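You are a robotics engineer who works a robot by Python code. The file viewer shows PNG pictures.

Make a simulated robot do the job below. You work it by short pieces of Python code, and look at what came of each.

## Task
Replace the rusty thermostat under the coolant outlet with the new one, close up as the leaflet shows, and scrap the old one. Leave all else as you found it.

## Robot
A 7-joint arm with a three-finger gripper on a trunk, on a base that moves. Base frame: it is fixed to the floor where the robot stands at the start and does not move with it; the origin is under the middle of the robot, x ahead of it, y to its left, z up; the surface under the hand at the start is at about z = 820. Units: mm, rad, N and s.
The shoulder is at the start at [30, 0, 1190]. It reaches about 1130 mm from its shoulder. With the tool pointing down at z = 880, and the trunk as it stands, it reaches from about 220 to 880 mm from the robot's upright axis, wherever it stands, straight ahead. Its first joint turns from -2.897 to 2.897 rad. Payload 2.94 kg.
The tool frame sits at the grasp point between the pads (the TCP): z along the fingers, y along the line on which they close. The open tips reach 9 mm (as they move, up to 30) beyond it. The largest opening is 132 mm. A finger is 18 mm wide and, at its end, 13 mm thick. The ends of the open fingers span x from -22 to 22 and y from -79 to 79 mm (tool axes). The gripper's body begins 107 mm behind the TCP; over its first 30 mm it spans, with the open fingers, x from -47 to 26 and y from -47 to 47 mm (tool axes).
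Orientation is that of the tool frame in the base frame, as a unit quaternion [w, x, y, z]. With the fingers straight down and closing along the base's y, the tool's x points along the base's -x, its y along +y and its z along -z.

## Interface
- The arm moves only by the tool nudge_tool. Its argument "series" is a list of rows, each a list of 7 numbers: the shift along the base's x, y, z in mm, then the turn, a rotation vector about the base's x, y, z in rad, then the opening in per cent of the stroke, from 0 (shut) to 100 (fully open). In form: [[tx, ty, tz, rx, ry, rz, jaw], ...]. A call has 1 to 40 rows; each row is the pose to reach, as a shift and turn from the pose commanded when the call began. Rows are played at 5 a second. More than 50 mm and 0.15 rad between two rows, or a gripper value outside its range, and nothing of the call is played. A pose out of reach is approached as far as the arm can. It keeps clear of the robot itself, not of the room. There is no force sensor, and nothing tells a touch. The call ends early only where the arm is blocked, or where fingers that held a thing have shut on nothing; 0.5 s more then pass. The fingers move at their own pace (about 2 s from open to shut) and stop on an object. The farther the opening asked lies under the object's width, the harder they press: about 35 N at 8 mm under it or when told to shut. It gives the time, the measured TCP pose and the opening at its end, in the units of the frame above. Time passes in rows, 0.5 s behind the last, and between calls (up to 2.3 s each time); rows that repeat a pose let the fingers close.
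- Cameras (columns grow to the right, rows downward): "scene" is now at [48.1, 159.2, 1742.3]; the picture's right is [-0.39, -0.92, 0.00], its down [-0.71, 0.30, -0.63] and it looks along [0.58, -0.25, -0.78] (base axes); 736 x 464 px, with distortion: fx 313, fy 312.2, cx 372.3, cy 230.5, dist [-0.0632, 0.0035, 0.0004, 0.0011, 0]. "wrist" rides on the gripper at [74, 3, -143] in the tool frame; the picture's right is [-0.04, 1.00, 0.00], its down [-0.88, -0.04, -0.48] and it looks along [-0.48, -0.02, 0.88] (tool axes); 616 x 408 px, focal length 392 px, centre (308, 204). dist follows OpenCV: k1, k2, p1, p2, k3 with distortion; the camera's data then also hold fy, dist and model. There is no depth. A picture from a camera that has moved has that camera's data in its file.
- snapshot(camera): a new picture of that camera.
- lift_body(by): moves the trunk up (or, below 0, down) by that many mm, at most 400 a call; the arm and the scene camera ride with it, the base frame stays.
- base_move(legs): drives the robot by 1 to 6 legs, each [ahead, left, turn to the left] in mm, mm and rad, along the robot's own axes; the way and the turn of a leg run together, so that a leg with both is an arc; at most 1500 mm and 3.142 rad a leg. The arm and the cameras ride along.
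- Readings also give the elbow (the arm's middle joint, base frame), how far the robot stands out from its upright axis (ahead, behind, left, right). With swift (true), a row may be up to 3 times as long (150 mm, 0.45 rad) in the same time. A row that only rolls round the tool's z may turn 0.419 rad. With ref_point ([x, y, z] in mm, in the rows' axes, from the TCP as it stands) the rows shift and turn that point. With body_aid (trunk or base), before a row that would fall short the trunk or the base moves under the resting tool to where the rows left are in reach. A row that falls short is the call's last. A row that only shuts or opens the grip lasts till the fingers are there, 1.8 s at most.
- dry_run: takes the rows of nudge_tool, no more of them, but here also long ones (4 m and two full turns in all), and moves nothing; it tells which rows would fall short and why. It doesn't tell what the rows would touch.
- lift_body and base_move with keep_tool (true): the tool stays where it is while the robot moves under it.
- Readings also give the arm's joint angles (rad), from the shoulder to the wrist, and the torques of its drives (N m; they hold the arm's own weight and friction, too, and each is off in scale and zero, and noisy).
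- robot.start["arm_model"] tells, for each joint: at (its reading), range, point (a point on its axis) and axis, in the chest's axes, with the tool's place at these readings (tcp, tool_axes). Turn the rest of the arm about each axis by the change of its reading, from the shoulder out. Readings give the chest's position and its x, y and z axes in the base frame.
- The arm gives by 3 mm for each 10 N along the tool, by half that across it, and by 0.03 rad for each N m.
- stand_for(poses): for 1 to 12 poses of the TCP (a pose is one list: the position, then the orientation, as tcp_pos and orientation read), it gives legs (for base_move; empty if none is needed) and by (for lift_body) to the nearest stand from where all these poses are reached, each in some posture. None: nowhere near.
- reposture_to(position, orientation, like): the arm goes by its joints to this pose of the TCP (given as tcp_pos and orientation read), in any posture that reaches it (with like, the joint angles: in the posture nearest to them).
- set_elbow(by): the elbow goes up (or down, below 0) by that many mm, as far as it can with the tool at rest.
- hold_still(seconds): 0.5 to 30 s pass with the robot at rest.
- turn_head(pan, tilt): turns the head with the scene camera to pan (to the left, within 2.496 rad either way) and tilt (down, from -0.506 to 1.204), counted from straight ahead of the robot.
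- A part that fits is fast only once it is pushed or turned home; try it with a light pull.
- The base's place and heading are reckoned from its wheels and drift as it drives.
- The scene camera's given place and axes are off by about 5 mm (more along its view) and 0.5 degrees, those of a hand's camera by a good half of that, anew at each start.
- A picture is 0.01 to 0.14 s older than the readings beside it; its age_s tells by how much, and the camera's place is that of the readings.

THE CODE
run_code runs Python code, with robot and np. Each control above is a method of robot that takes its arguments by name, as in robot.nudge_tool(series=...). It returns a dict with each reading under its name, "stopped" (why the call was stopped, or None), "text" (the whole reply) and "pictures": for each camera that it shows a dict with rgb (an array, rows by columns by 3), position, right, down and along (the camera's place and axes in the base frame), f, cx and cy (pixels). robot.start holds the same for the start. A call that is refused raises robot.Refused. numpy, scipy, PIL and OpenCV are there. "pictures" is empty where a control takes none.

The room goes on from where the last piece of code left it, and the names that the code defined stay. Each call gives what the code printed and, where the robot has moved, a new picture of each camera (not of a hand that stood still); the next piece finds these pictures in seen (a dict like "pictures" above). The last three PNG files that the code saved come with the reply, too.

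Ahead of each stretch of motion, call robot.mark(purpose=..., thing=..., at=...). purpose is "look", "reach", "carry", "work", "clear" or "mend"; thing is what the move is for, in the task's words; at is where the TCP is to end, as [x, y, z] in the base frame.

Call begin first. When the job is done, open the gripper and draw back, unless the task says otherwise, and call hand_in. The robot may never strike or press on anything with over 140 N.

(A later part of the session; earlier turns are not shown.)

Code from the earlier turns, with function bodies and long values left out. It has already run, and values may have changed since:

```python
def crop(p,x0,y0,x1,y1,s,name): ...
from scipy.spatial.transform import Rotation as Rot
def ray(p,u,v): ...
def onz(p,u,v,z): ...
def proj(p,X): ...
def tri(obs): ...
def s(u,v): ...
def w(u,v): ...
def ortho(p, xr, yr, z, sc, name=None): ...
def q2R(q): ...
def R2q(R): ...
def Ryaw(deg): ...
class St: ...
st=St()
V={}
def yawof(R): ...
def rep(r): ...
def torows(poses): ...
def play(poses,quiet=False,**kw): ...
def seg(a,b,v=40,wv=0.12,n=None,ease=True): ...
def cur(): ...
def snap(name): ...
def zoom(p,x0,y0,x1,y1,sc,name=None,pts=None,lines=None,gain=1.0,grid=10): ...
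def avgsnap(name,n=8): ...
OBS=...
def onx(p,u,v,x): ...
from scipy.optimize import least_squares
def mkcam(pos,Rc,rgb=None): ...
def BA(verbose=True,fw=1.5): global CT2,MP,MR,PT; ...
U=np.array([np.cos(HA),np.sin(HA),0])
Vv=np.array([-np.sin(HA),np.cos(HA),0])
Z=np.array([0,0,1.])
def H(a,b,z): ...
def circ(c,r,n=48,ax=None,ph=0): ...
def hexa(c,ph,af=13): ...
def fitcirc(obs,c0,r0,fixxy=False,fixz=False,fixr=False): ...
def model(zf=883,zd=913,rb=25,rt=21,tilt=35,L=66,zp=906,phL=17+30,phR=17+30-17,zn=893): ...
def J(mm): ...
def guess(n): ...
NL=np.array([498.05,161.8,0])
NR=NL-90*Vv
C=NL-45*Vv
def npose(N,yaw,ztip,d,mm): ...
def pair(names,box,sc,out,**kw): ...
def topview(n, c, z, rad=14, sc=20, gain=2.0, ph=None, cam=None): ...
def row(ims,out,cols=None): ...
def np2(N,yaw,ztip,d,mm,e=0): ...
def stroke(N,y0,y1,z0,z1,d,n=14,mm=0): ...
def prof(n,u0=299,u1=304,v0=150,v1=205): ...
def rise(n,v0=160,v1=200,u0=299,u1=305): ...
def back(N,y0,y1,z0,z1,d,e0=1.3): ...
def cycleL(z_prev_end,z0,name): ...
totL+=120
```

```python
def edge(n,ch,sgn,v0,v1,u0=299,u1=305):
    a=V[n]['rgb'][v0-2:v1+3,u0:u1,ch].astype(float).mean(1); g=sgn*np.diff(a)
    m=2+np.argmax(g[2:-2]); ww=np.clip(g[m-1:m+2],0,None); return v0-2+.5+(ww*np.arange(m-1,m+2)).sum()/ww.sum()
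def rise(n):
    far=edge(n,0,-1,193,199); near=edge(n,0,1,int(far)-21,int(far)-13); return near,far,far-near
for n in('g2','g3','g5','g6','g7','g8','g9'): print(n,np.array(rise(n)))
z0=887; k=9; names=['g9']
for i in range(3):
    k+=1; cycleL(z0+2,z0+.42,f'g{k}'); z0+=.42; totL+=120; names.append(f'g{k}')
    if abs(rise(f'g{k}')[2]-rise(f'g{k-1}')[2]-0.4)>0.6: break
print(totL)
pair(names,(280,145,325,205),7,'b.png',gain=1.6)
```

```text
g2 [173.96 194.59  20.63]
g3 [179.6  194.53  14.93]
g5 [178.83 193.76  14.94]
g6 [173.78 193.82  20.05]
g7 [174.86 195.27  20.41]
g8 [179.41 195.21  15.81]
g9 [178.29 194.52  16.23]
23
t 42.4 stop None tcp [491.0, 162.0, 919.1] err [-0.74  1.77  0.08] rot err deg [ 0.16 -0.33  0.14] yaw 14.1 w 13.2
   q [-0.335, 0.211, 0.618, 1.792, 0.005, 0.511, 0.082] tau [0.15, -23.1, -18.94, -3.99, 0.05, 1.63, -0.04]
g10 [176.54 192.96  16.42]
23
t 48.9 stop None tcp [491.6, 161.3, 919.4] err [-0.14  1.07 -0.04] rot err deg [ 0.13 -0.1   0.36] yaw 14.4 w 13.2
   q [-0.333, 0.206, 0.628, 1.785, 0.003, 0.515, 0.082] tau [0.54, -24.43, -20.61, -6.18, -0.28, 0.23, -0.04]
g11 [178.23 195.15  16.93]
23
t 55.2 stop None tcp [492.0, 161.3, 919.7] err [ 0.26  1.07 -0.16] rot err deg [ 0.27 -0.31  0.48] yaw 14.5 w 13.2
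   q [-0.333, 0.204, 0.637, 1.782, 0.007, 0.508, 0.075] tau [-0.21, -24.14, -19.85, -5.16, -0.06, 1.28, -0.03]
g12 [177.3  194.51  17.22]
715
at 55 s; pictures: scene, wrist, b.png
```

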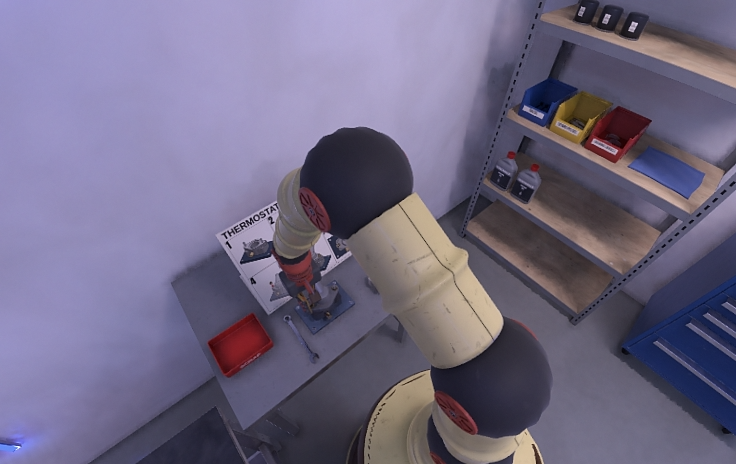

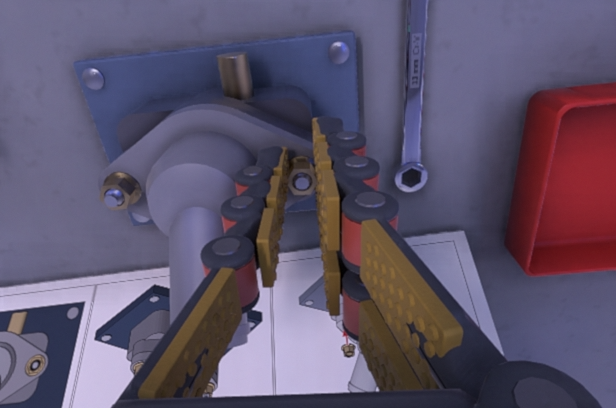

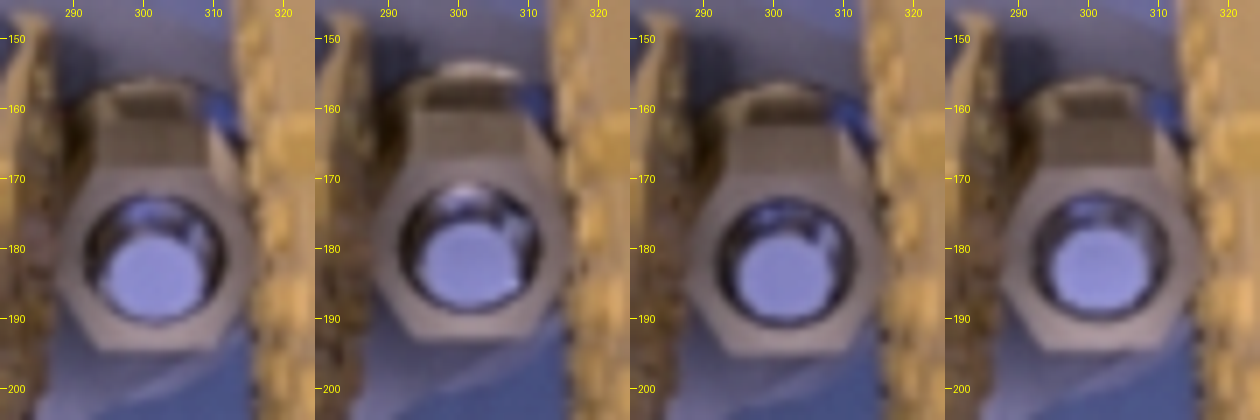

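```python
def rise(n,exp=None):
    far=edge(n,0,-1,191,199)
    exp=exp or RS
    near=edge(n,2,1,int(round(far-exp))-3,int(round(far-exp))+2); return near,far,far-near
RS=17.2; RS=rise('g12')[2]; print(RS)
def runL(m):
    global k,z0,totL,RS,names
    names=[f'g{k}']
    for i in range(m):
        k+=1
        ps=back(NL,14,-95,z0+2,z0+.42,6.5); z0+=.42
        ps+=[np2(NL,-95,z0,6.5,0)]+stroke(NL,-95,14,z0,z0+2,6.5,n=8)
        r=play(ps,quiet=True); avgsnap(f'g{k}',4); totL+=120; names.append(f'g{k}')
        q=rise(f'g{k}'); dq=q[2]-RS; RS=q[2]
        print(k,totL,np.array(q),'w',r['gripper_width'],'ez %.1f'%(r['tcp_pos'][2]-st.p[2]),r['joint torques'])
        if abs(dq-0.36)>0.55: break
    pair(names[-6:],(280,145,325,205),5,'b.png',gain=1.6)
runL(5)
```

```text
17.157008670520213
13 835 [175.5  193.34  17.83] w 13.2 ez 0.3 [1.09, -22.87, -20.11, -4.29, -0.35, 1.32, -0.06]
14 955 [175.58 193.78  18.2 ] w 12.8 ez 0.4 [0.83, -24.57, -19.4, -4.39, -0.08, 1.34, -0.07]
15 1075 [175.2  193.48  18.28] w 13.0 ez 0.2 [-1.14, -23.18, -17.78, -3.25, 0.43, 1.57, -0.06]
16 1195 [175.29 194.17  18.88] w 13.0 ez 0.3 [0.89, -23.48, -18.97, -4.71, -0.32, 1.1, 0.02]
17 1315 [174.36 193.64  19.29] w 13.1 ez 0.0 [0.56, -24.3, -19.55, -5.2, -0.05, 0.93, -0.01]
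at 88 s; pictures: scene, wrist, b.png
```

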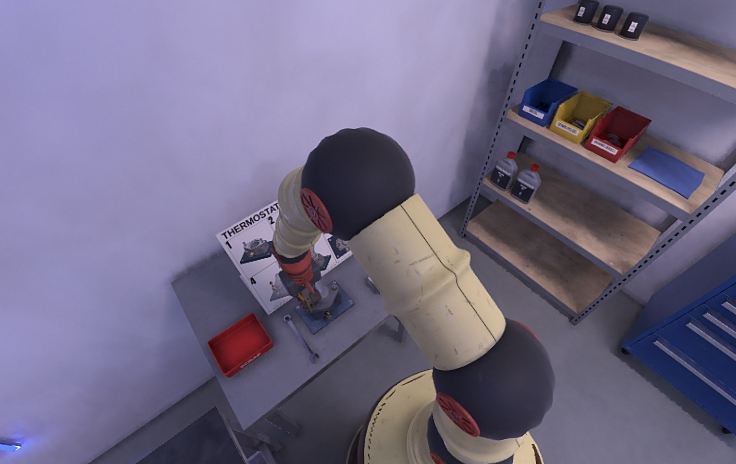

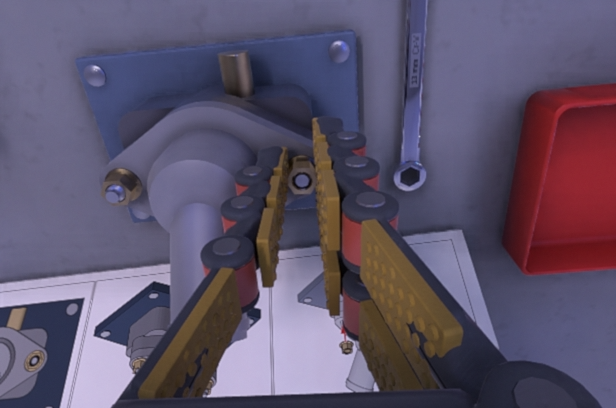

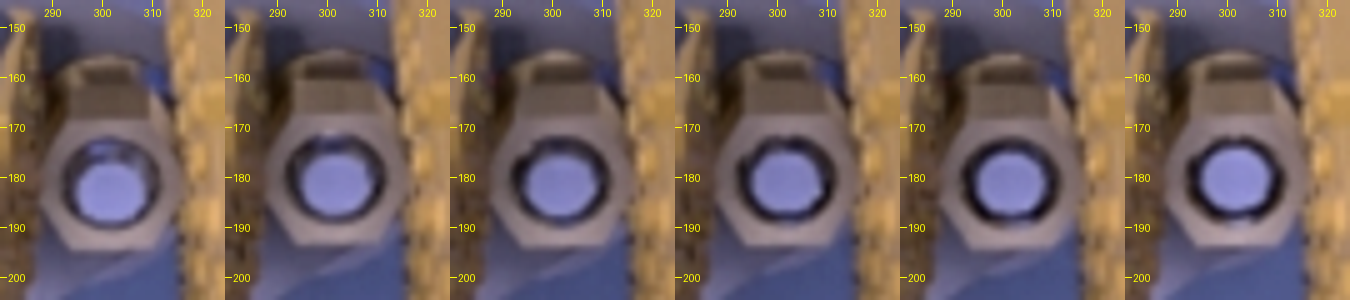

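```python
def rise2(n,exp):
    far=edge(n,0,-1,191,199)
    sf=edge(n,2,-1,int(round(far-exp))-3,int(round(far-exp))+2); return sf,far,far-sf
for n,e in(('g14',6),('g15',6),('g16',7),('g17',7)): print(np.array(rise2(n,e)))
RS=rise2('g17',7)[2]
def runL(m):
    global k,z0,totL,RS,names
    names=[f'g{k}']
    for i in range(m):
        k+=1
        ps=back(NL,14,-95,z0+2,z0+.42,6.5); z0+=.42
        ps+=[np2(NL,-95,z0,6.5,0)]+stroke(NL,-95,14,z0,z0+2,6.5,n=8)
        r=play(ps,quiet=True); avgsnap(f'g{k}',4); totL+=120; names.append(f'g{k}')
        q=rise2(f'g{k}',RS); dq=q[2]-RS; RS=q[2]; ez=r['tcp_pos'][2]-st.p[2]
        print(k,totL,np.array(q),'w',r['gripper_width'],'ez %.1f'%ez,r['joint torques'])
        if abs(dq-0.36)>0.6 or ez>1.4: break
    pair(names[-6:],(280,145,325,205),5,'b.png',gain=1.6)
runL(5)
```

```text
[187.44 193.78   6.34]
[186.72 193.48   6.77]
[187.02 194.17   7.15]
[186.16 193.64   7.48]
18 1435 [186.01 193.67   7.66] w 13.2 ez -0.1 [0.4, -24.03, -19.52, -4.86, -0.19, 1.15, 0.04]
19 1555 [187.01 194.8    7.79] w 13.2 ez 0.7 [0.69, -24.11, -21.37, -7.13, -0.21, 0.31, 0.04]
20 1675 [186.57 194.67   8.11] w 12.6 ez 0.5 [-0.06, -23.83, -19.25, -4.5, -0.11, 0.95, -0.02]
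21 1795 [185.24 193.79   8.55] w 13.5 ez 0.3 [0.59, -22.36, -19.56, -4.91, -0.22, 1.37, -0.07]
22 1915 [183.62 193.65  10.03] w 13.5 ez 2.2 [-0.66, -21.85, -18.32, -4.92, 0.03, 0.69, -0.11]
at 121 s; pictures: scene, wrist, b.png
```

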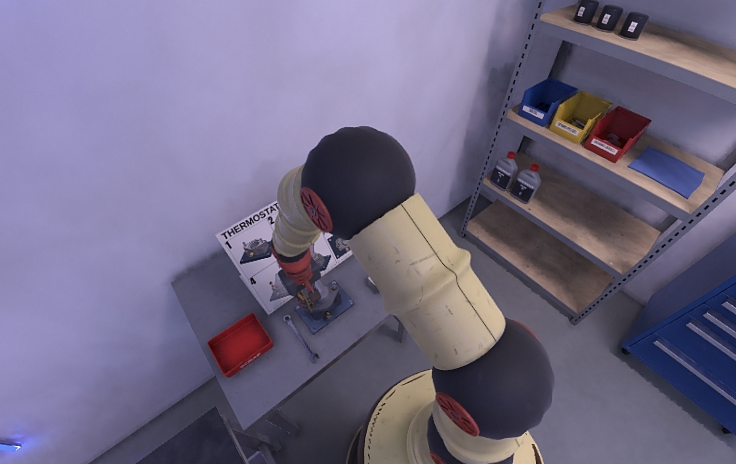

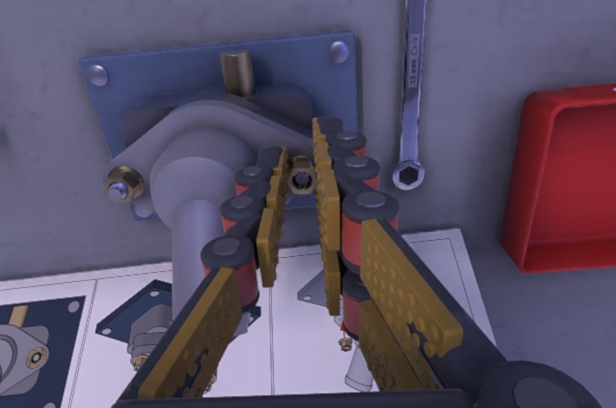

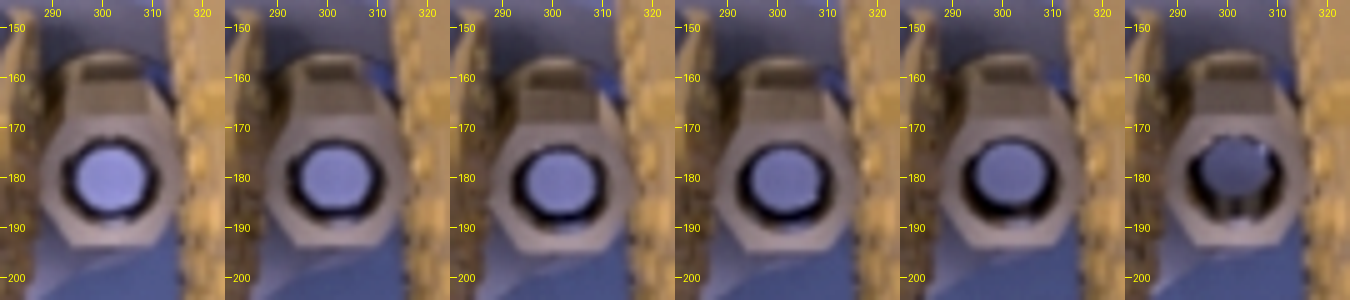

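```python
print(z0)
robot.mark(purpose='carry',thing='left nut, to the parts tray',at=[658,-95,856])
r=play([np2(NL,14,z0+2+dz,6.5,0) for dz in(2,5,9,16,30,55,80,100,108)]); avgsnap('w4',4)
zoom(V['w4'],270,135,335,205,8,'a.png',gain=1.6)
def UV(p): return np.array([(p-C)@U,(p-C)@Vv,p[2]])
for n in('tray1','tray2','tray3','dot'): print(n,UV(PT[n]))
zoom(guess('w4'),0,0,400,240,3,'b.png',gain=1.4,pts=list(PT.values()))
```

```text
892.4599999999995
t 123.0 stop None tcp [492.0, 162.6, 1032.4] err [0.26 2.37 0.34] rot err deg [-0.11 -0.01  0.14] yaw 14.1 w 13.5
   q [-0.337, 0.059, 0.532, 1.801, -0.002, 0.744, 0.091] tau [-0.5, -20.0, -20.47, -8.75, -0.1, -0.15, 0.08]
tray1 [  45.47 -303.67  828.06]
tray2 [  84.92 -224.28  829.45]
tray3 [  85.87 -304.6   827.9 ]
dot [ -49.46 -189.14  870.42]
at 123 s; pictures: scene, wrist, a.png, b.png
```

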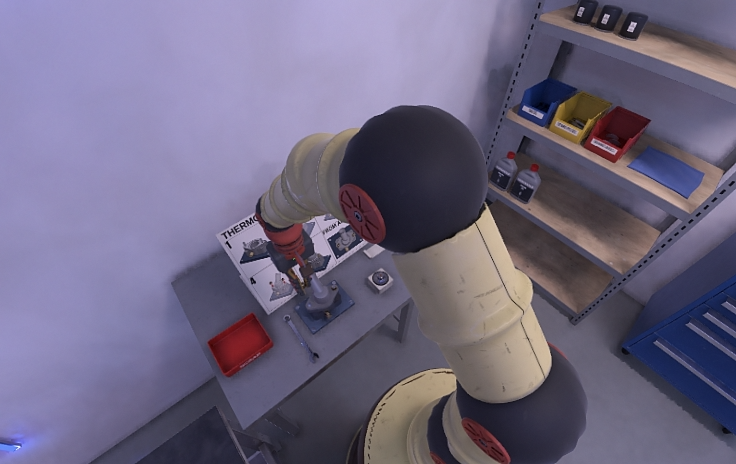

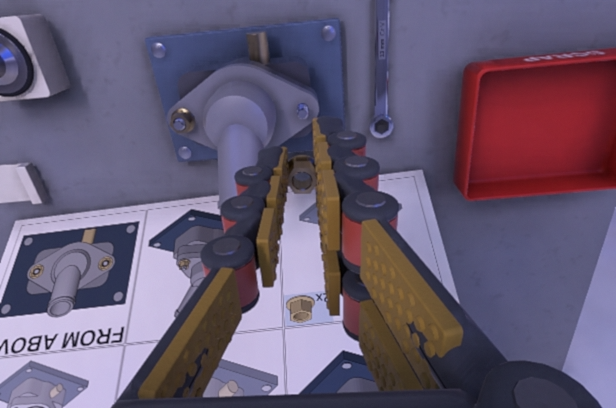

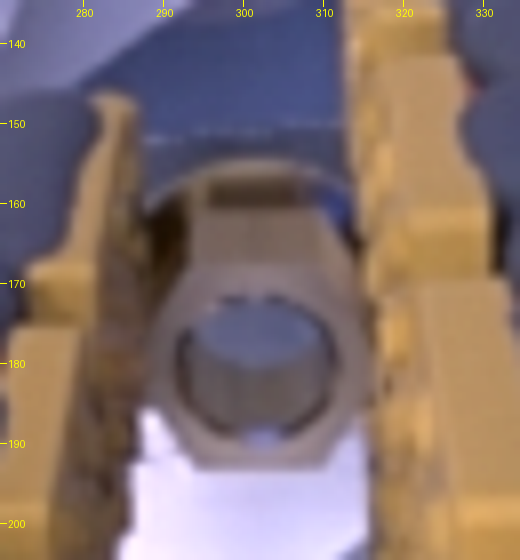

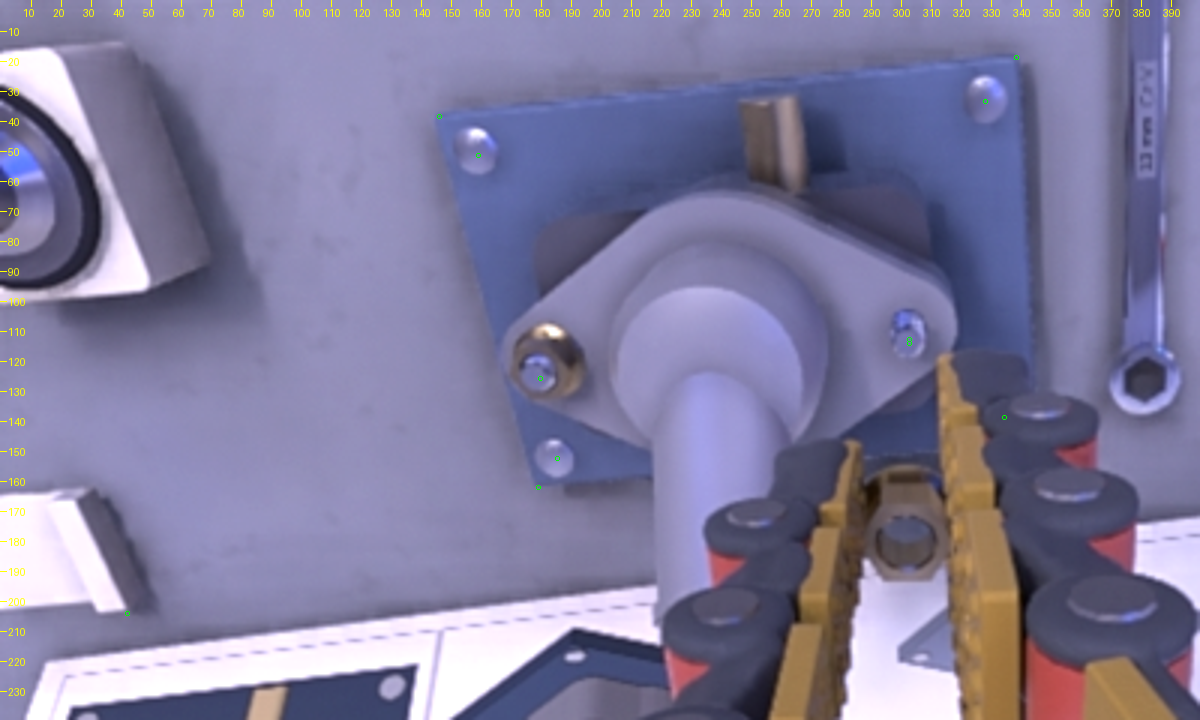

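```python
from scipy.spatial.transform import Slerp
def path(wps,v=42,wv=0.14,rad=40,acc=14,jaws=None):
    # rounded polyline from the current pose through waypoints (p,R,jaw); jaw of a waypoint is asked during the leg to it
    W=[cur()]+[(np.array(a,float),b,c) for a,b,c in wps]
    def lin(i,t):
        rv=(W[i+1][1]*W[i][1].inv()).as_rotvec(); return W[i][0]+(W[i+1][0]-W[i][0])*t,Rot.from_rotvec(rv*t)*W[i][1]
    L=[max(np.linalg.norm(W[i+1][0]-W[i][0]),1e-6) for i in range(len(W)-1)]
    rr=[0]+[min(rad,L[i]*.5,L[i+1]*.5) for i in range(len(L)-1)]+[0]
    D=[]
    for i in range(len(L)):
        for t in np.linspace(rr[i]/L[i],1-rr[i+1]/L[i],120): D.append((*lin(i,t),W[i+1][2]))
        if i<len(L)-1:
            a,Ra=lin(i,1-rr[i+1]/L[i]); b,Rb=lin(i+1,rr[i+1]/L[i+1]); m,Rm=W[i+1][:2]
            ra=(Ra*Rm.inv()).as_rotvec(); rb=(Rb*Rm.inv()).as_rotvec()
            for t in np.linspace(0,1,40)[1:-1]:
                D.append(((1-t)**2*a+2*t*(1-t)*m+t*t*b,Rot.from_rotvec((1-t)**2*ra+t*t*rb)*Rm,W[i+1][2] if t<.5 else W[i+2][2]))
    ds=np.array([max(np.linalg.norm(D[i+1][0]-D[i][0]),(D[i+1][1]*D[i][1].inv()).magnitude()*v/wv) for i in range(len(D)-1)])
    s_=np.concatenate([[0],np.cumsum(ds)]); sm=(s_[1:]+s_[:-1])/2
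    sp=np.minimum(v,np.sqrt(2*acc*np.maximum(np.minimum(sm,s_[-1]-sm),1e-3)))
    T=np.concatenate([[0],np.cumsum(ds/sp)]); n=int(np.ceil(T[-1])); out=[]
    for t in np.linspace(0,T[-1],n+1)[1:-1]:
        i=min(np.searchsorted(T,t,side='right')-1,len(D)-2); f=(t-T[i])/max(T[i+1]-T[i],1e-9)
        out.append((D[i][0]+f*(D[i+1][0]-D[i][0]),Rot.from_rotvec(f*(D[i+1][1]*D[i][1].inv()).as_rotvec())*D[i][1],D[i][2]))
    return out+[W[-1]]
T1=H(65,-248,0)
r=play(path([np2(H(25,-90,0),15,1002,6.5,0),np2(T1,17,860,6.5,0)],rad=70)); avgsnap('w5',4)
zoom(guess('w5'),170,0,616,300,3,'b.png',gain=1.2,pts=list(PT.values()))
```

```text
t 126.0 stop None tcp [636.8, -102.2, 890.8] err [-1.95 -0.39  1.2 ] rot err deg [0.08 0.24 0.25] yaw 17.2 w 13.5
   q [0.171, 0.508, 0.541, 1.428, 0.003, 0.663, -0.473] tau [-0.77, -30.82, -21.98, -7.88, -0.08, -0.24, 0.06]
at 126 s; pictures: scene, wrist, b.png
```

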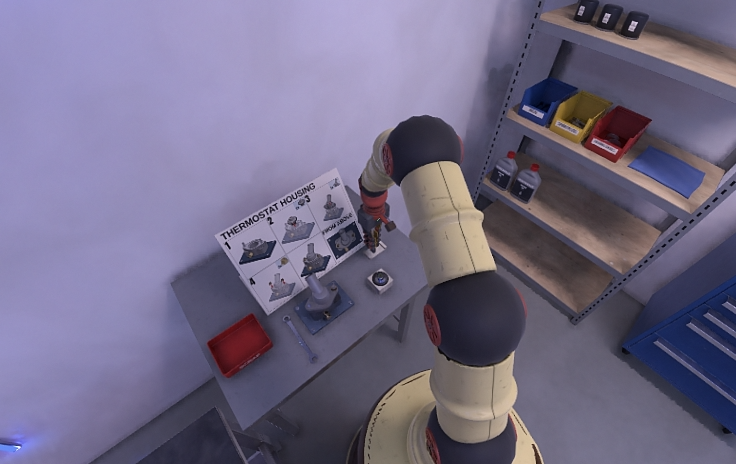

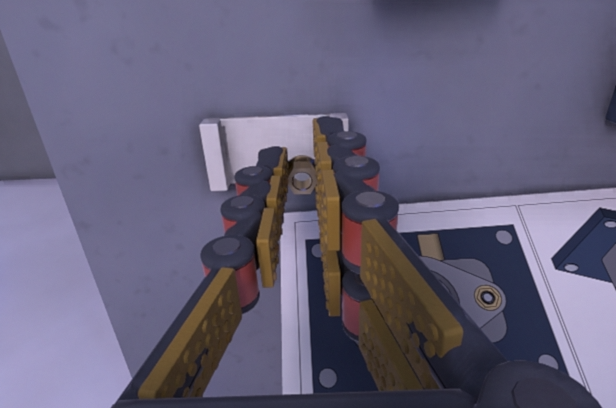

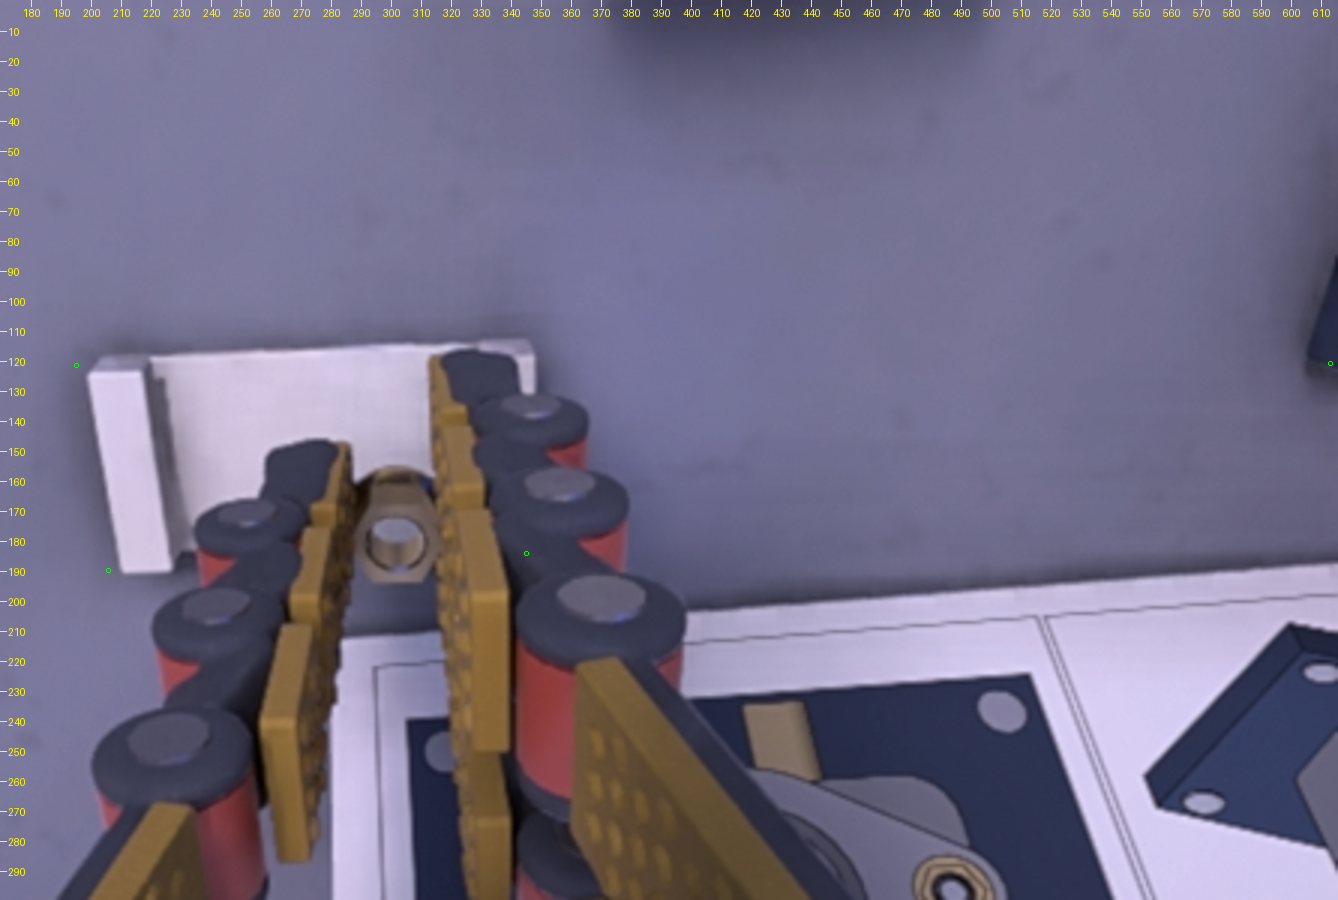

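```python
OBS['tray1']['w5']=(198.7,123.5); OBS['tray3']['w5']=(210,190.5); OBS['tray2']['w4']=(41,203)
OBS['tray4']={'w0':(319.7,229.5),'w1':(27.3,188.4),'w5':(226.7,189.7)}
OBS['tray5']={'w0':(310.3,203.5),'w1':(13.7,155),'w5':(216.3,122.8)}
OBS['trayB']={'w0':(302.5,202.3),'w5':(203,118.3)}
OBS['scrFR']['w4']=(157.8,49.5); OBS['scrFL']['w4']=(328.3,32.5); OBS['scrBR']['w4']=(184.3,152); OBS['studR']['w4']=(178.3,124.8); OBS['studL']['w4']=(302.5,113.8)
OBS['leafS']={'w0':(367,245.7),'w4':(28.3,240.5),'w5':(318.7,250)}
OBS['leafS2']={'w1':(168.6,212.5),'w4':(130.3,228.7),'w5':(503.5,236.6)}
OBS['leafC']={'w0':(360,241.7),'w4':(23,235.3),'w5':(304.7,239.3)}
BA()
for n in('tray1','tray2','tray3','tray4','tray5','trayB','leafS','leafS2','leafC','studL','studR','dot'): print(n,UV(PT[n]))
# floor edge (front) from w0 and w5: find z where both give the same u
for z in(816,819,822,825):
    print(z,[UV(onz(V[n]['cam'],u,v,z))[0].round(2) for n,u,v in(('w0',332,193.2),('w5',270,116),('w1',50,150.6),('w0',340,219.7),('w1',55,184))])
```

```text
mount [  72.01    4.55 -141.  ] [-0.39 -0.3  -0.12] tips [ 9.11 29.41] cost 18.358245586543486
w0 [ 0.25  0.17 -0.16] [ 0.09  0.06 -0.09]
w1 [ 0.39 -0.51  0.19] [-0.   -0.16  0.02]
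w2 [-0.42  0.54  0.61] [0.01 0.11 0.  ]
w3 [-0.27 -0.03 -0.29] [ 0.01  0.02 -0.03]
w4 [ 0.2   0.34 -0.85] [ 0.06 -0.11  0.18]
w5 [-0.16 -0.67  0.34] [-0.05 -0.02 -0.01]
studR [523.87  76.35 897.02] [0.27 0.46 0.23 0.16 0.26]
dot [518.82 -76.08 870.22] [0.01 0.  ]
scrFR [488.71  39.39 829.8 ] [0.15 0.22 0.22 0.31]
tray1 [ 643.29 -157.82  827.61] [0.75 0.21 0.15]
tray2 [657.9  -70.57 828.92] [0.17 0.2  0.07]
tray3 [ 681.31 -146.47  828.17] [0.78 0.17 0.22]
plFR [481.7   27.41 824.92] [0.21 0.18]
studL [497.91 162.   896.33] [0.14 0.1  0.03 0.22]
scrFL [447.66 172.63 828.34] [0.44 0.17 0.18 0.32]
scrBR [573.36  65.96 831.28] [0.13 0.08 0.21]
plFL [435.62 178.67 825.46] [0.2  0.09 0.05]
plBR [585.94  59.65 827.32] [0.05 0.04]
scrBL [534.03 198.95 827.07] [0.19 0.11]
nutLtop [497.95 161.94 892.72] [0.02 0.02]
tray4 [ 678.53 -137.16  827.93] [0.32 0.02 0.13]
tray5 [ 640.83 -148.81  826.78] [0.63 0.04 0.18]
trayB [ 644.31 -158.17  815.22] [0.06 0.03]
leafS [694.85 -77.81 844.63] [0.67 0.44 0.03]
leafS2 [659.51  21.87 844.65] [0.07 0.04 0.02]
leafC [693.77 -86.41 838.36] [0.45 0.15 0.15]
fing [[0.1, 0.1], [0.0, -0.1], [-0.2, 0.1], [0.1, 0.1], [-0.3, -0.1], [0.5, 0.1], [-0.2, -0.2], [-0.4, -0.3], [0.6, -0.5], [0.5, 0.4]]
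tray1 [  46.66 -302.96  827.61]
tray2 [  85.87 -223.65  828.92]
tray3 [  86.34 -303.09  828.17]
tray4 [  86.37 -293.37  827.93]
tray5 [  46.91 -293.62  826.78]
trayB [  47.53 -303.59  815.22]
leafS [ 119.14 -241.27  844.63]
leafS2 [ 114.12 -135.63  844.65]
leafC [ 115.63 -249.19  838.36]
studL [ -0.08  45.23 896.33]
studR [  0.02 -44.27 897.02]
dot [ -48.87 -188.73  870.22]
816 [np.float64(47.33), np.float64(47.43), np.float64(47.39), np.float64(88.46), np.float64(87.69)]
819 [np.float64(45.8), np.float64(46.58), np.float64(46.3), np.float64(86.65), np.float64(86.31)]
822 [np.float64(44.27), np.float64(45.72), np.float64(45.22), np.float64(84.84), np.float64(84.93)]
825 [np.float64(42.74), np.float64(44.87), np.float64(44.14), np.float64(83.03), np.float64(83.55)]
at 126 s; pictures: none, as the robot has not moved
```

```python
T1=H(66.4,-263,0)
robot.mark(purpose='carry',thing='left nut, to the parts tray',at=list(np2(T1,17,822.5,6.5,0)[0]))
r=play([np2(H(66,-254,0),17,856,6.5,0),np2(H(66.4,-261,0),17,846,6.5,0),np2(T1,17,834,6.5,0),np2(T1,17,826,6.5,0),np2(T1,17,822.5,6.5,0)]); avgsnap('t1',4)
pair(['w5','t1'],(270,135,335,205),8,'b.png',gain=1.4)
```

```text
t 127.2 stop None tcp [642.7, -115.6, 854.0] err [-1.72  0.16  1.9 ] rot err deg [0.   0.   0.25] yaw 17.2 w 13.5
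   q [0.188, 0.579, 0.555, 1.382, 0.0, 0.62, -0.49] tau [-0.99, -32.19, -22.01, -7.89, -0.12, -0.29, -0.01]
at 127 s; pictures: scene, wrist, b.png
```

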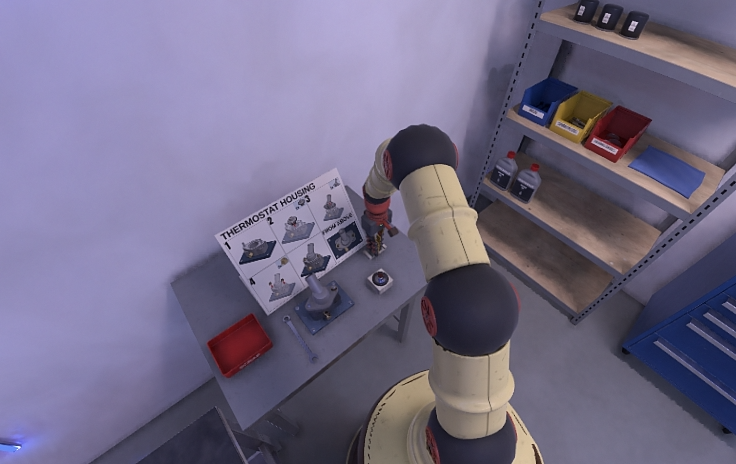

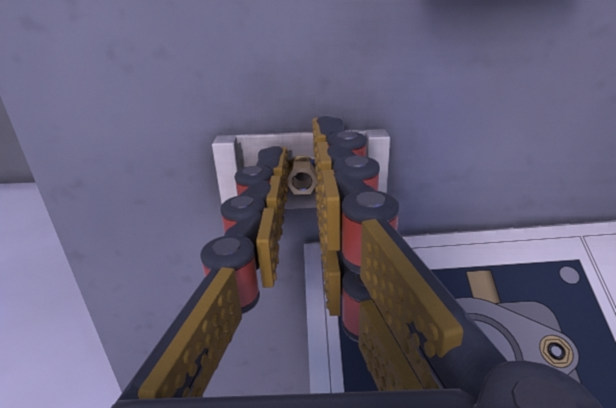

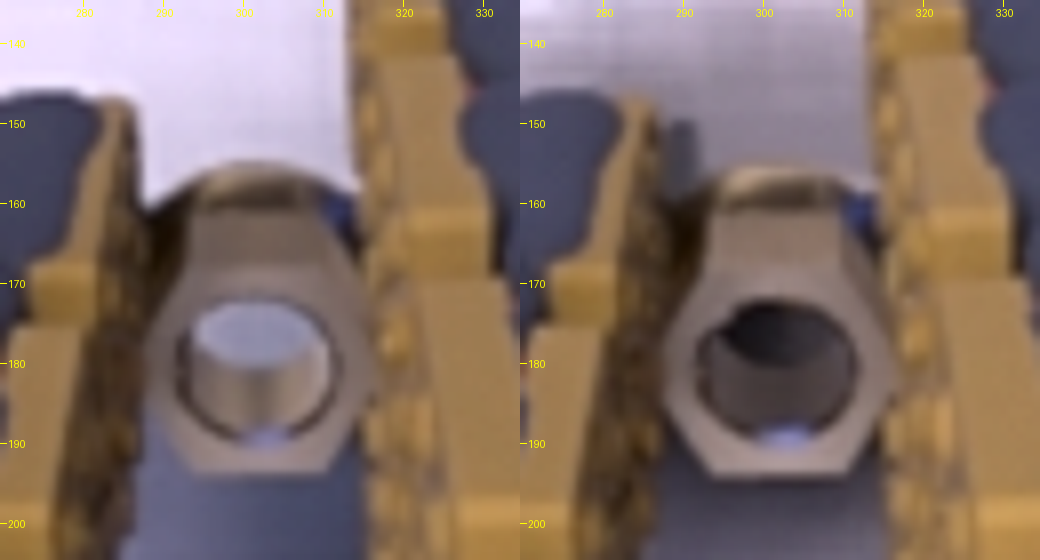

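```python
robot.mark(purpose='clear',thing='left nut',at=list(np2(T1,17,850,6.5,22)[0]))
r=play([np2(T1,17,822,6.5,0),np2(T1,17,822,6.5,22),np2(T1,17,830,6.5,22),np2(T1,17,850,6.5,22)]); avgsnap('t2',4)
tg=np2(NR,90,945,15,22)
robot.mark(purpose='reach',thing='right nut of the coolant outlet',at=list(np2(NR,85,886,6.5,22)[0]))
r=play(path([np2(H(55,-235,0),30,925,6.5,22),tg],rad=60)); avgsnap('w6',4)
print(r['robot x, y, heading'],r['stands out'])
zoom(guess('w6'),100,0,616,408,2,'b.png',gain=1.2,pts=list(PT.values()))
zoom(guess('t2'),190,100,370,220,5,'a.png',gain=1.2,pts=list(PT.values()),lines=[circ(T1+829*Z,4.5)])
for n,uv in(('w0',(164,80)),('w0',(360,3)),('w3',(50,25)),('w3',(145,295))): print(UV(onz(V[n]['cam'],*uv,818)))
print(UV(np.array([1.5,-1.6,0])))
```

```text
t 129.6 stop None tcp [644.6, -116.0, 881.3] err [ 0.18 -0.24  1.7 ] rot err deg [-0.02  0.11  0.25] yaw 17.2 w 21.7
   q [0.187, 0.538, 0.541, 1.401, 0.0, 0.658, -0.489] tau [-0.04, -30.22, -22.59, -8.61, -0.09, -0.11, -0.01]
t 133.2 stop None tcp [521.8, 61.7, 977.9] err [-2.26  1.06  3.3 ] rot err deg [-0.08 -0.24  0.  ] yaw 90.0 w 21.7
   q [-0.124, 0.134, 0.592, 1.772, 0.002, 0.637, -1.45] tau [-0.21, -21.74, -19.73, -8.63, 0.01, -0.35, -0.01]
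[1.5, -1.6, -0.0] [579.0, 270.0, 276.0, 270.0]
[-147.89 -394.81  818.  ]
[-149.38 -172.    818.  ]
[-147.38  109.95  818.  ]
[-140.48  -99.66  818.  ]
[-522.58   32.09    0.  ]
at 133 s; pictures: scene, wrist, b.png, a.png
```

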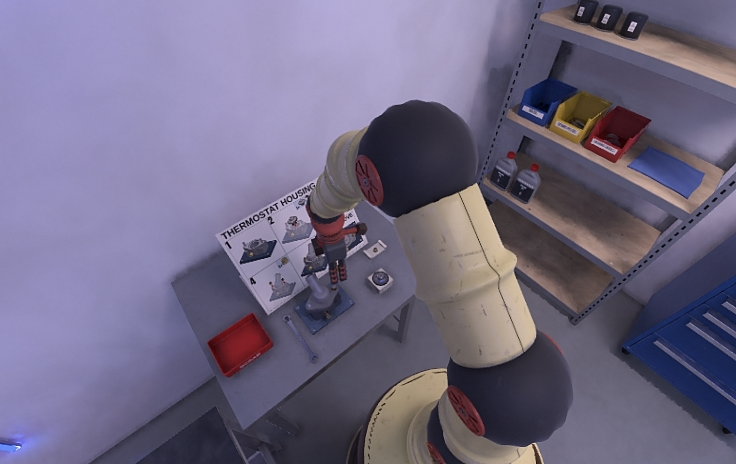

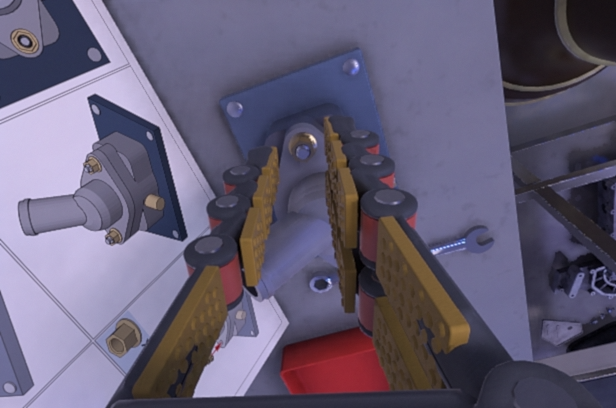

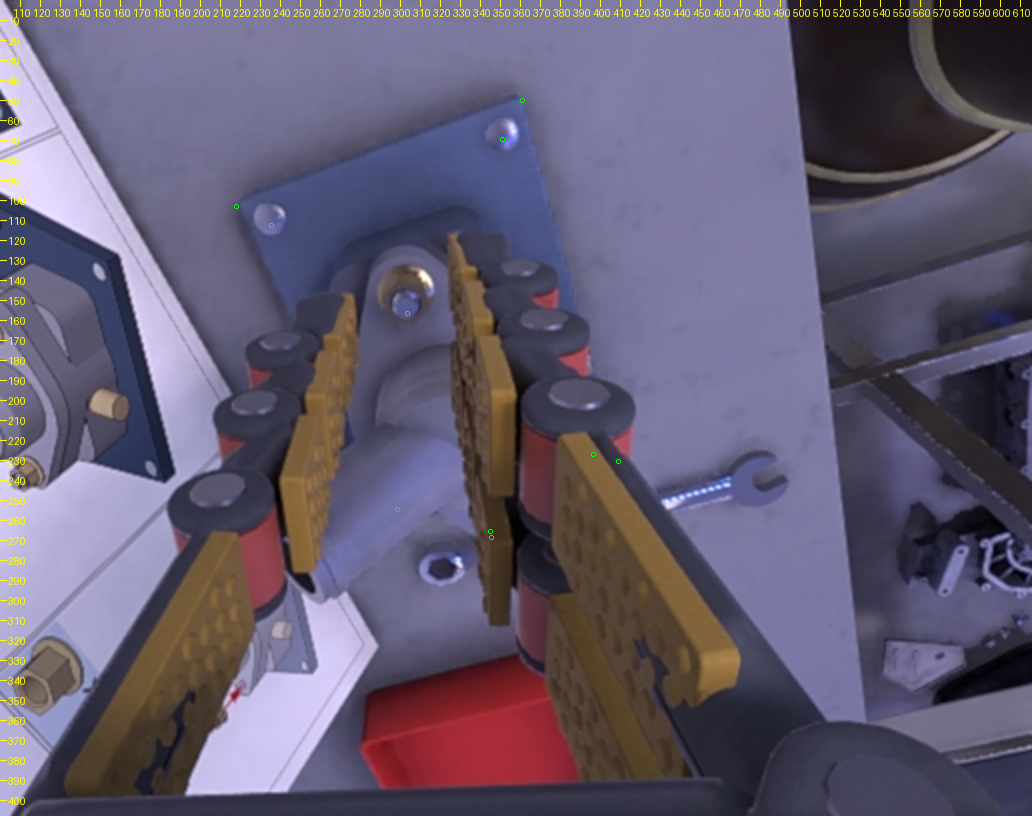

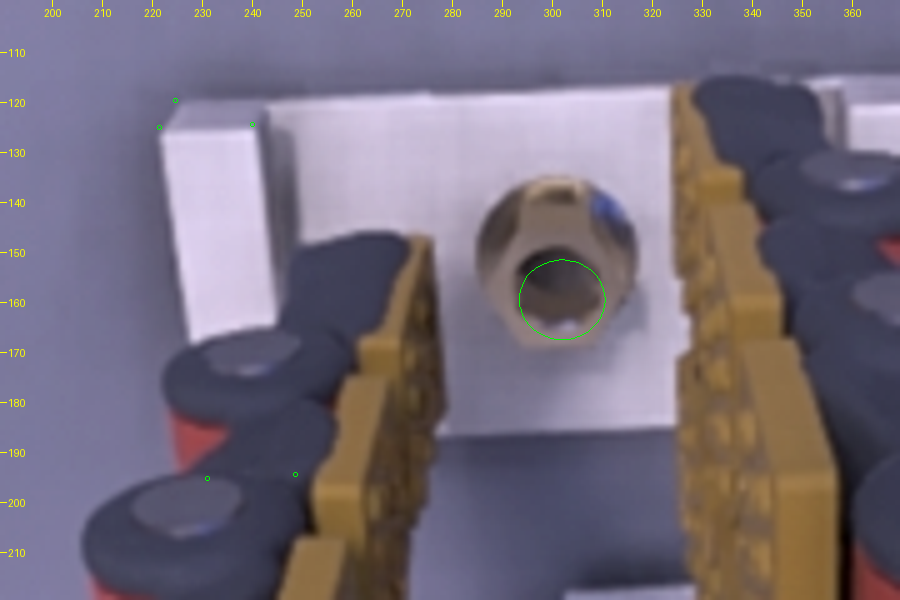

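```python
OBS['scrFR']['w6']=(350.8,67); OBS['scrBR']['w6']=(234.3,109); OBS['studR']['w6']=(302.8,153.7); OBS['plFR']['w6']=(360,47.5)
OBS['tray1']['t2']=(221.3,125.8); OBS['tray5']['t2']=(239.8,125.3)
BA(False)
print(MP); 
for n in('studL','studR','scrFR','scrFL','scrBR','scrBL','dot','tray1'): print(n,UV(PT[n]))
print(V['w6']['tp'][0]-V['w6']['cmd'][0])
def plot_ok(): pass
r=robot.base_move(legs=[[float(-170*Vv[0]),float(-170*Vv[1]),0.0]],keep_tool=True); st.last=r; print(r['text']); rep(r)
avgsnap('w7',6)
zoom(guess('w7'),200,30,400,200,6,'b.png',gain=1.5,pts=list(PT.values()))
```

```text
[  72.05    4.6  -140.83]
studL [  0.04  45.01 895.74]
studR [  0.18 -44.69 896.39]
scrFR [-44.18 -69.94 829.15]
scrFL [-45.05  69.7  827.74]
scrBR [ 45.21 -69.48 829.07]
scrBL [ 45.34  69.96 826.42]
dot [ -48.7  -189.18  869.95]
tray1 [  46.85 -303.27  827.67]
[-0.02  0.88  0.4 ]
time: 137.3
tcp_pos: [524.7, 55.2, 977.4]
orientation: [-0.001, 0.708, -0.707, 0.002]
gripper_width: 21.7
joint angles: [-0.468, 0.134, 0.593, 1.77, -0.002, 0.637, -1.101]
joint torques: [0.32, -22.21, -20.32, -7.92, 0.04, -0.35, -0.21]
elbow: [268.5, -70.1, 1554.6]
trunk travel left (down, up): [-257.0, 283.0]
robot x, y, heading: [50.2, -166.8, -0.0]
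stands out: [538.0, 289.0, 286.0, 270.0]
chest position: [54.1, -165.4, 1192.6]
chest axes: [[1.0, 0.0005, -0.0035], [-0.0005, 1.0, -0.0028], [0.0035, 0.0028, 1.0]]
head pan, tilt: [-0.401, 0.887]
t 137.3 stop None tcp [524.7, 55.2, 977.4] err [ 0.64 -5.44  2.8 ] rot err deg [-0.08 -0.24  0.08] yaw 90.1 w 21.7
   q [-0.468, 0.134, 0.593, 1.77, -0.002, 0.637, -1.101] tau [0.32, -22.21, -20.32, -7.92, 0.04, -0.35, -0.21]
at 137 s; pictures: scene, wrist, b.png
```

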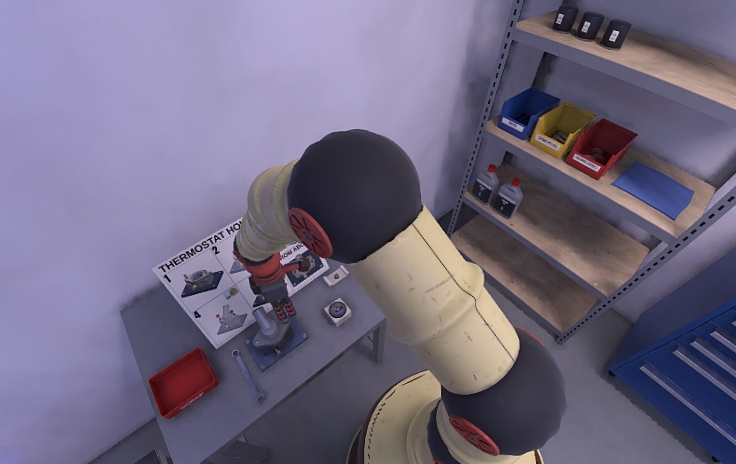

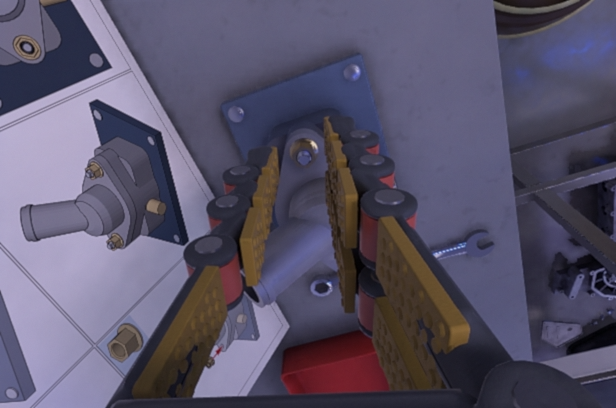

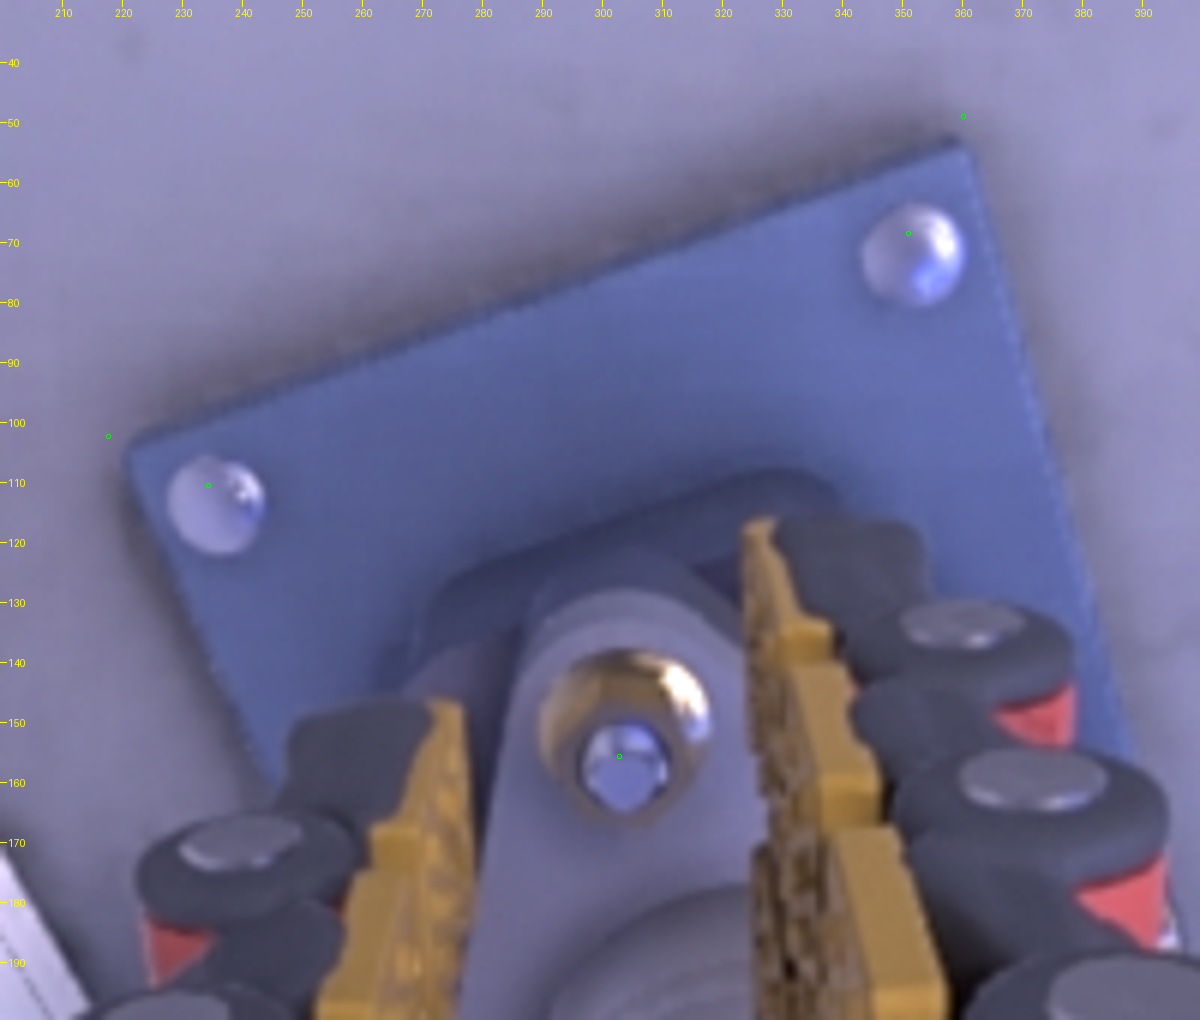

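```python
def loc(n,obs,sp=(10,10,.8),sr=(.12,.12,.5)):
    p0,R0,_=V[n]['cmd']
    def cam(x):
        R=Rot.from_rotvec(np.radians(x[3:]))*R0; return mkcam(p0+x[:3]+R.apply(MP),R*MR,V[n]['rgb'])
    def res(x):
        c=cam(x); return np.concatenate([x[:3]/sp,x[3:]/sr]+[(proj(c,PT[k])[0]-uv)/.4 for k,uv in obs.items()])
    s_=least_squares(res,np.zeros(6)); V[n]['cam']=cam(s_.x); print('loc',n,s_.x,'res px',s_.fun[6:]*.4); return s_.x
x=loc('w7',{'scrFR':(351.7,72),'scrBR':(235.4,113.7),'studR':(303.6,159.6),'plFR':(361,52.5)})
row([topview(n,NR,892.5,rad=11,ph=47) for n in('w6','w7','g22')],'a.png')
```

```text
loc w7 [ 0.39 -2.36 -0.37  0.02 -0.03  0.03] res px [-0.08  0.06 -0.04  0.    0.17 -0.17 -0.08  0.11]
at 137 s; pictures: a.png
```

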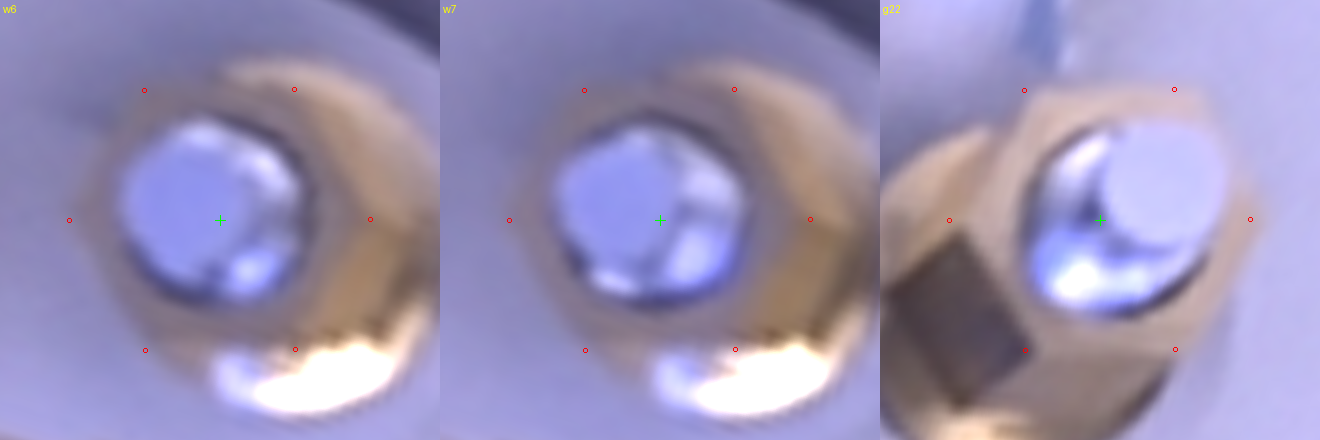

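```python
st.p=st.p+x[:3]+np.array([0,-0.3,0]); NR=H(0.1,-44.85,0)
print(robot.dry_run(series=torows([np2(NR,85,886,6.5,22),np2(NR,140,886,6.5,22),np2(NR,194,886,6.5,22)]))['text'])
r=play([np2(NR,89,936,13,22),np2(NR,87,920,9,22),np2(NR,85,904,7,22),np2(NR,85,892,6.5,22),np2(NR,85,886,6.5,22),np2(NR,85,886,6.5,0)]); avgsnap('h0',4)
assert 12<r['gripper_width']<15.3
robot.mark(purpose='work',thing='right nut: unscrew',at=list(np2(NR,194,894,6.5,0)[0]))
r=play(stroke(NR,85,194,886,887,6.5,n=10)); avgsnap('h1',4)
pair(['h0','h1'],(250,115,360,240),6,'b.png',gain=1.6)
```

```text
every row is in reach
t 139.8 stop None tcp [524.5, 67.6, 918.7] err [ 0.95 -1.74  3.1 ] rot err deg [ 0.08 -0.08  0.06] yaw 85.1 w 13.9
   q [-0.489, 0.227, 0.644, 1.731, 0.002, 0.532, -0.998] tau [-0.29, -23.92, -19.48, -6.46, 0.04, -0.04, -0.12]
t 142.2 stop None tcp [528.9, 74.1, 919.3] err [-1.52 -3.29  2.7 ] rot err deg [-0.04  0.34  0.14] yaw -165.9 w 12.9
   q [-0.494, 0.246, 0.639, 1.7, 0.009, 0.559, -2.902] tau [-0.56, -24.23, -21.63, -7.48, 0.01, -0.69, 0.06]
at 142 s; pictures: scene, wrist, b.png
```

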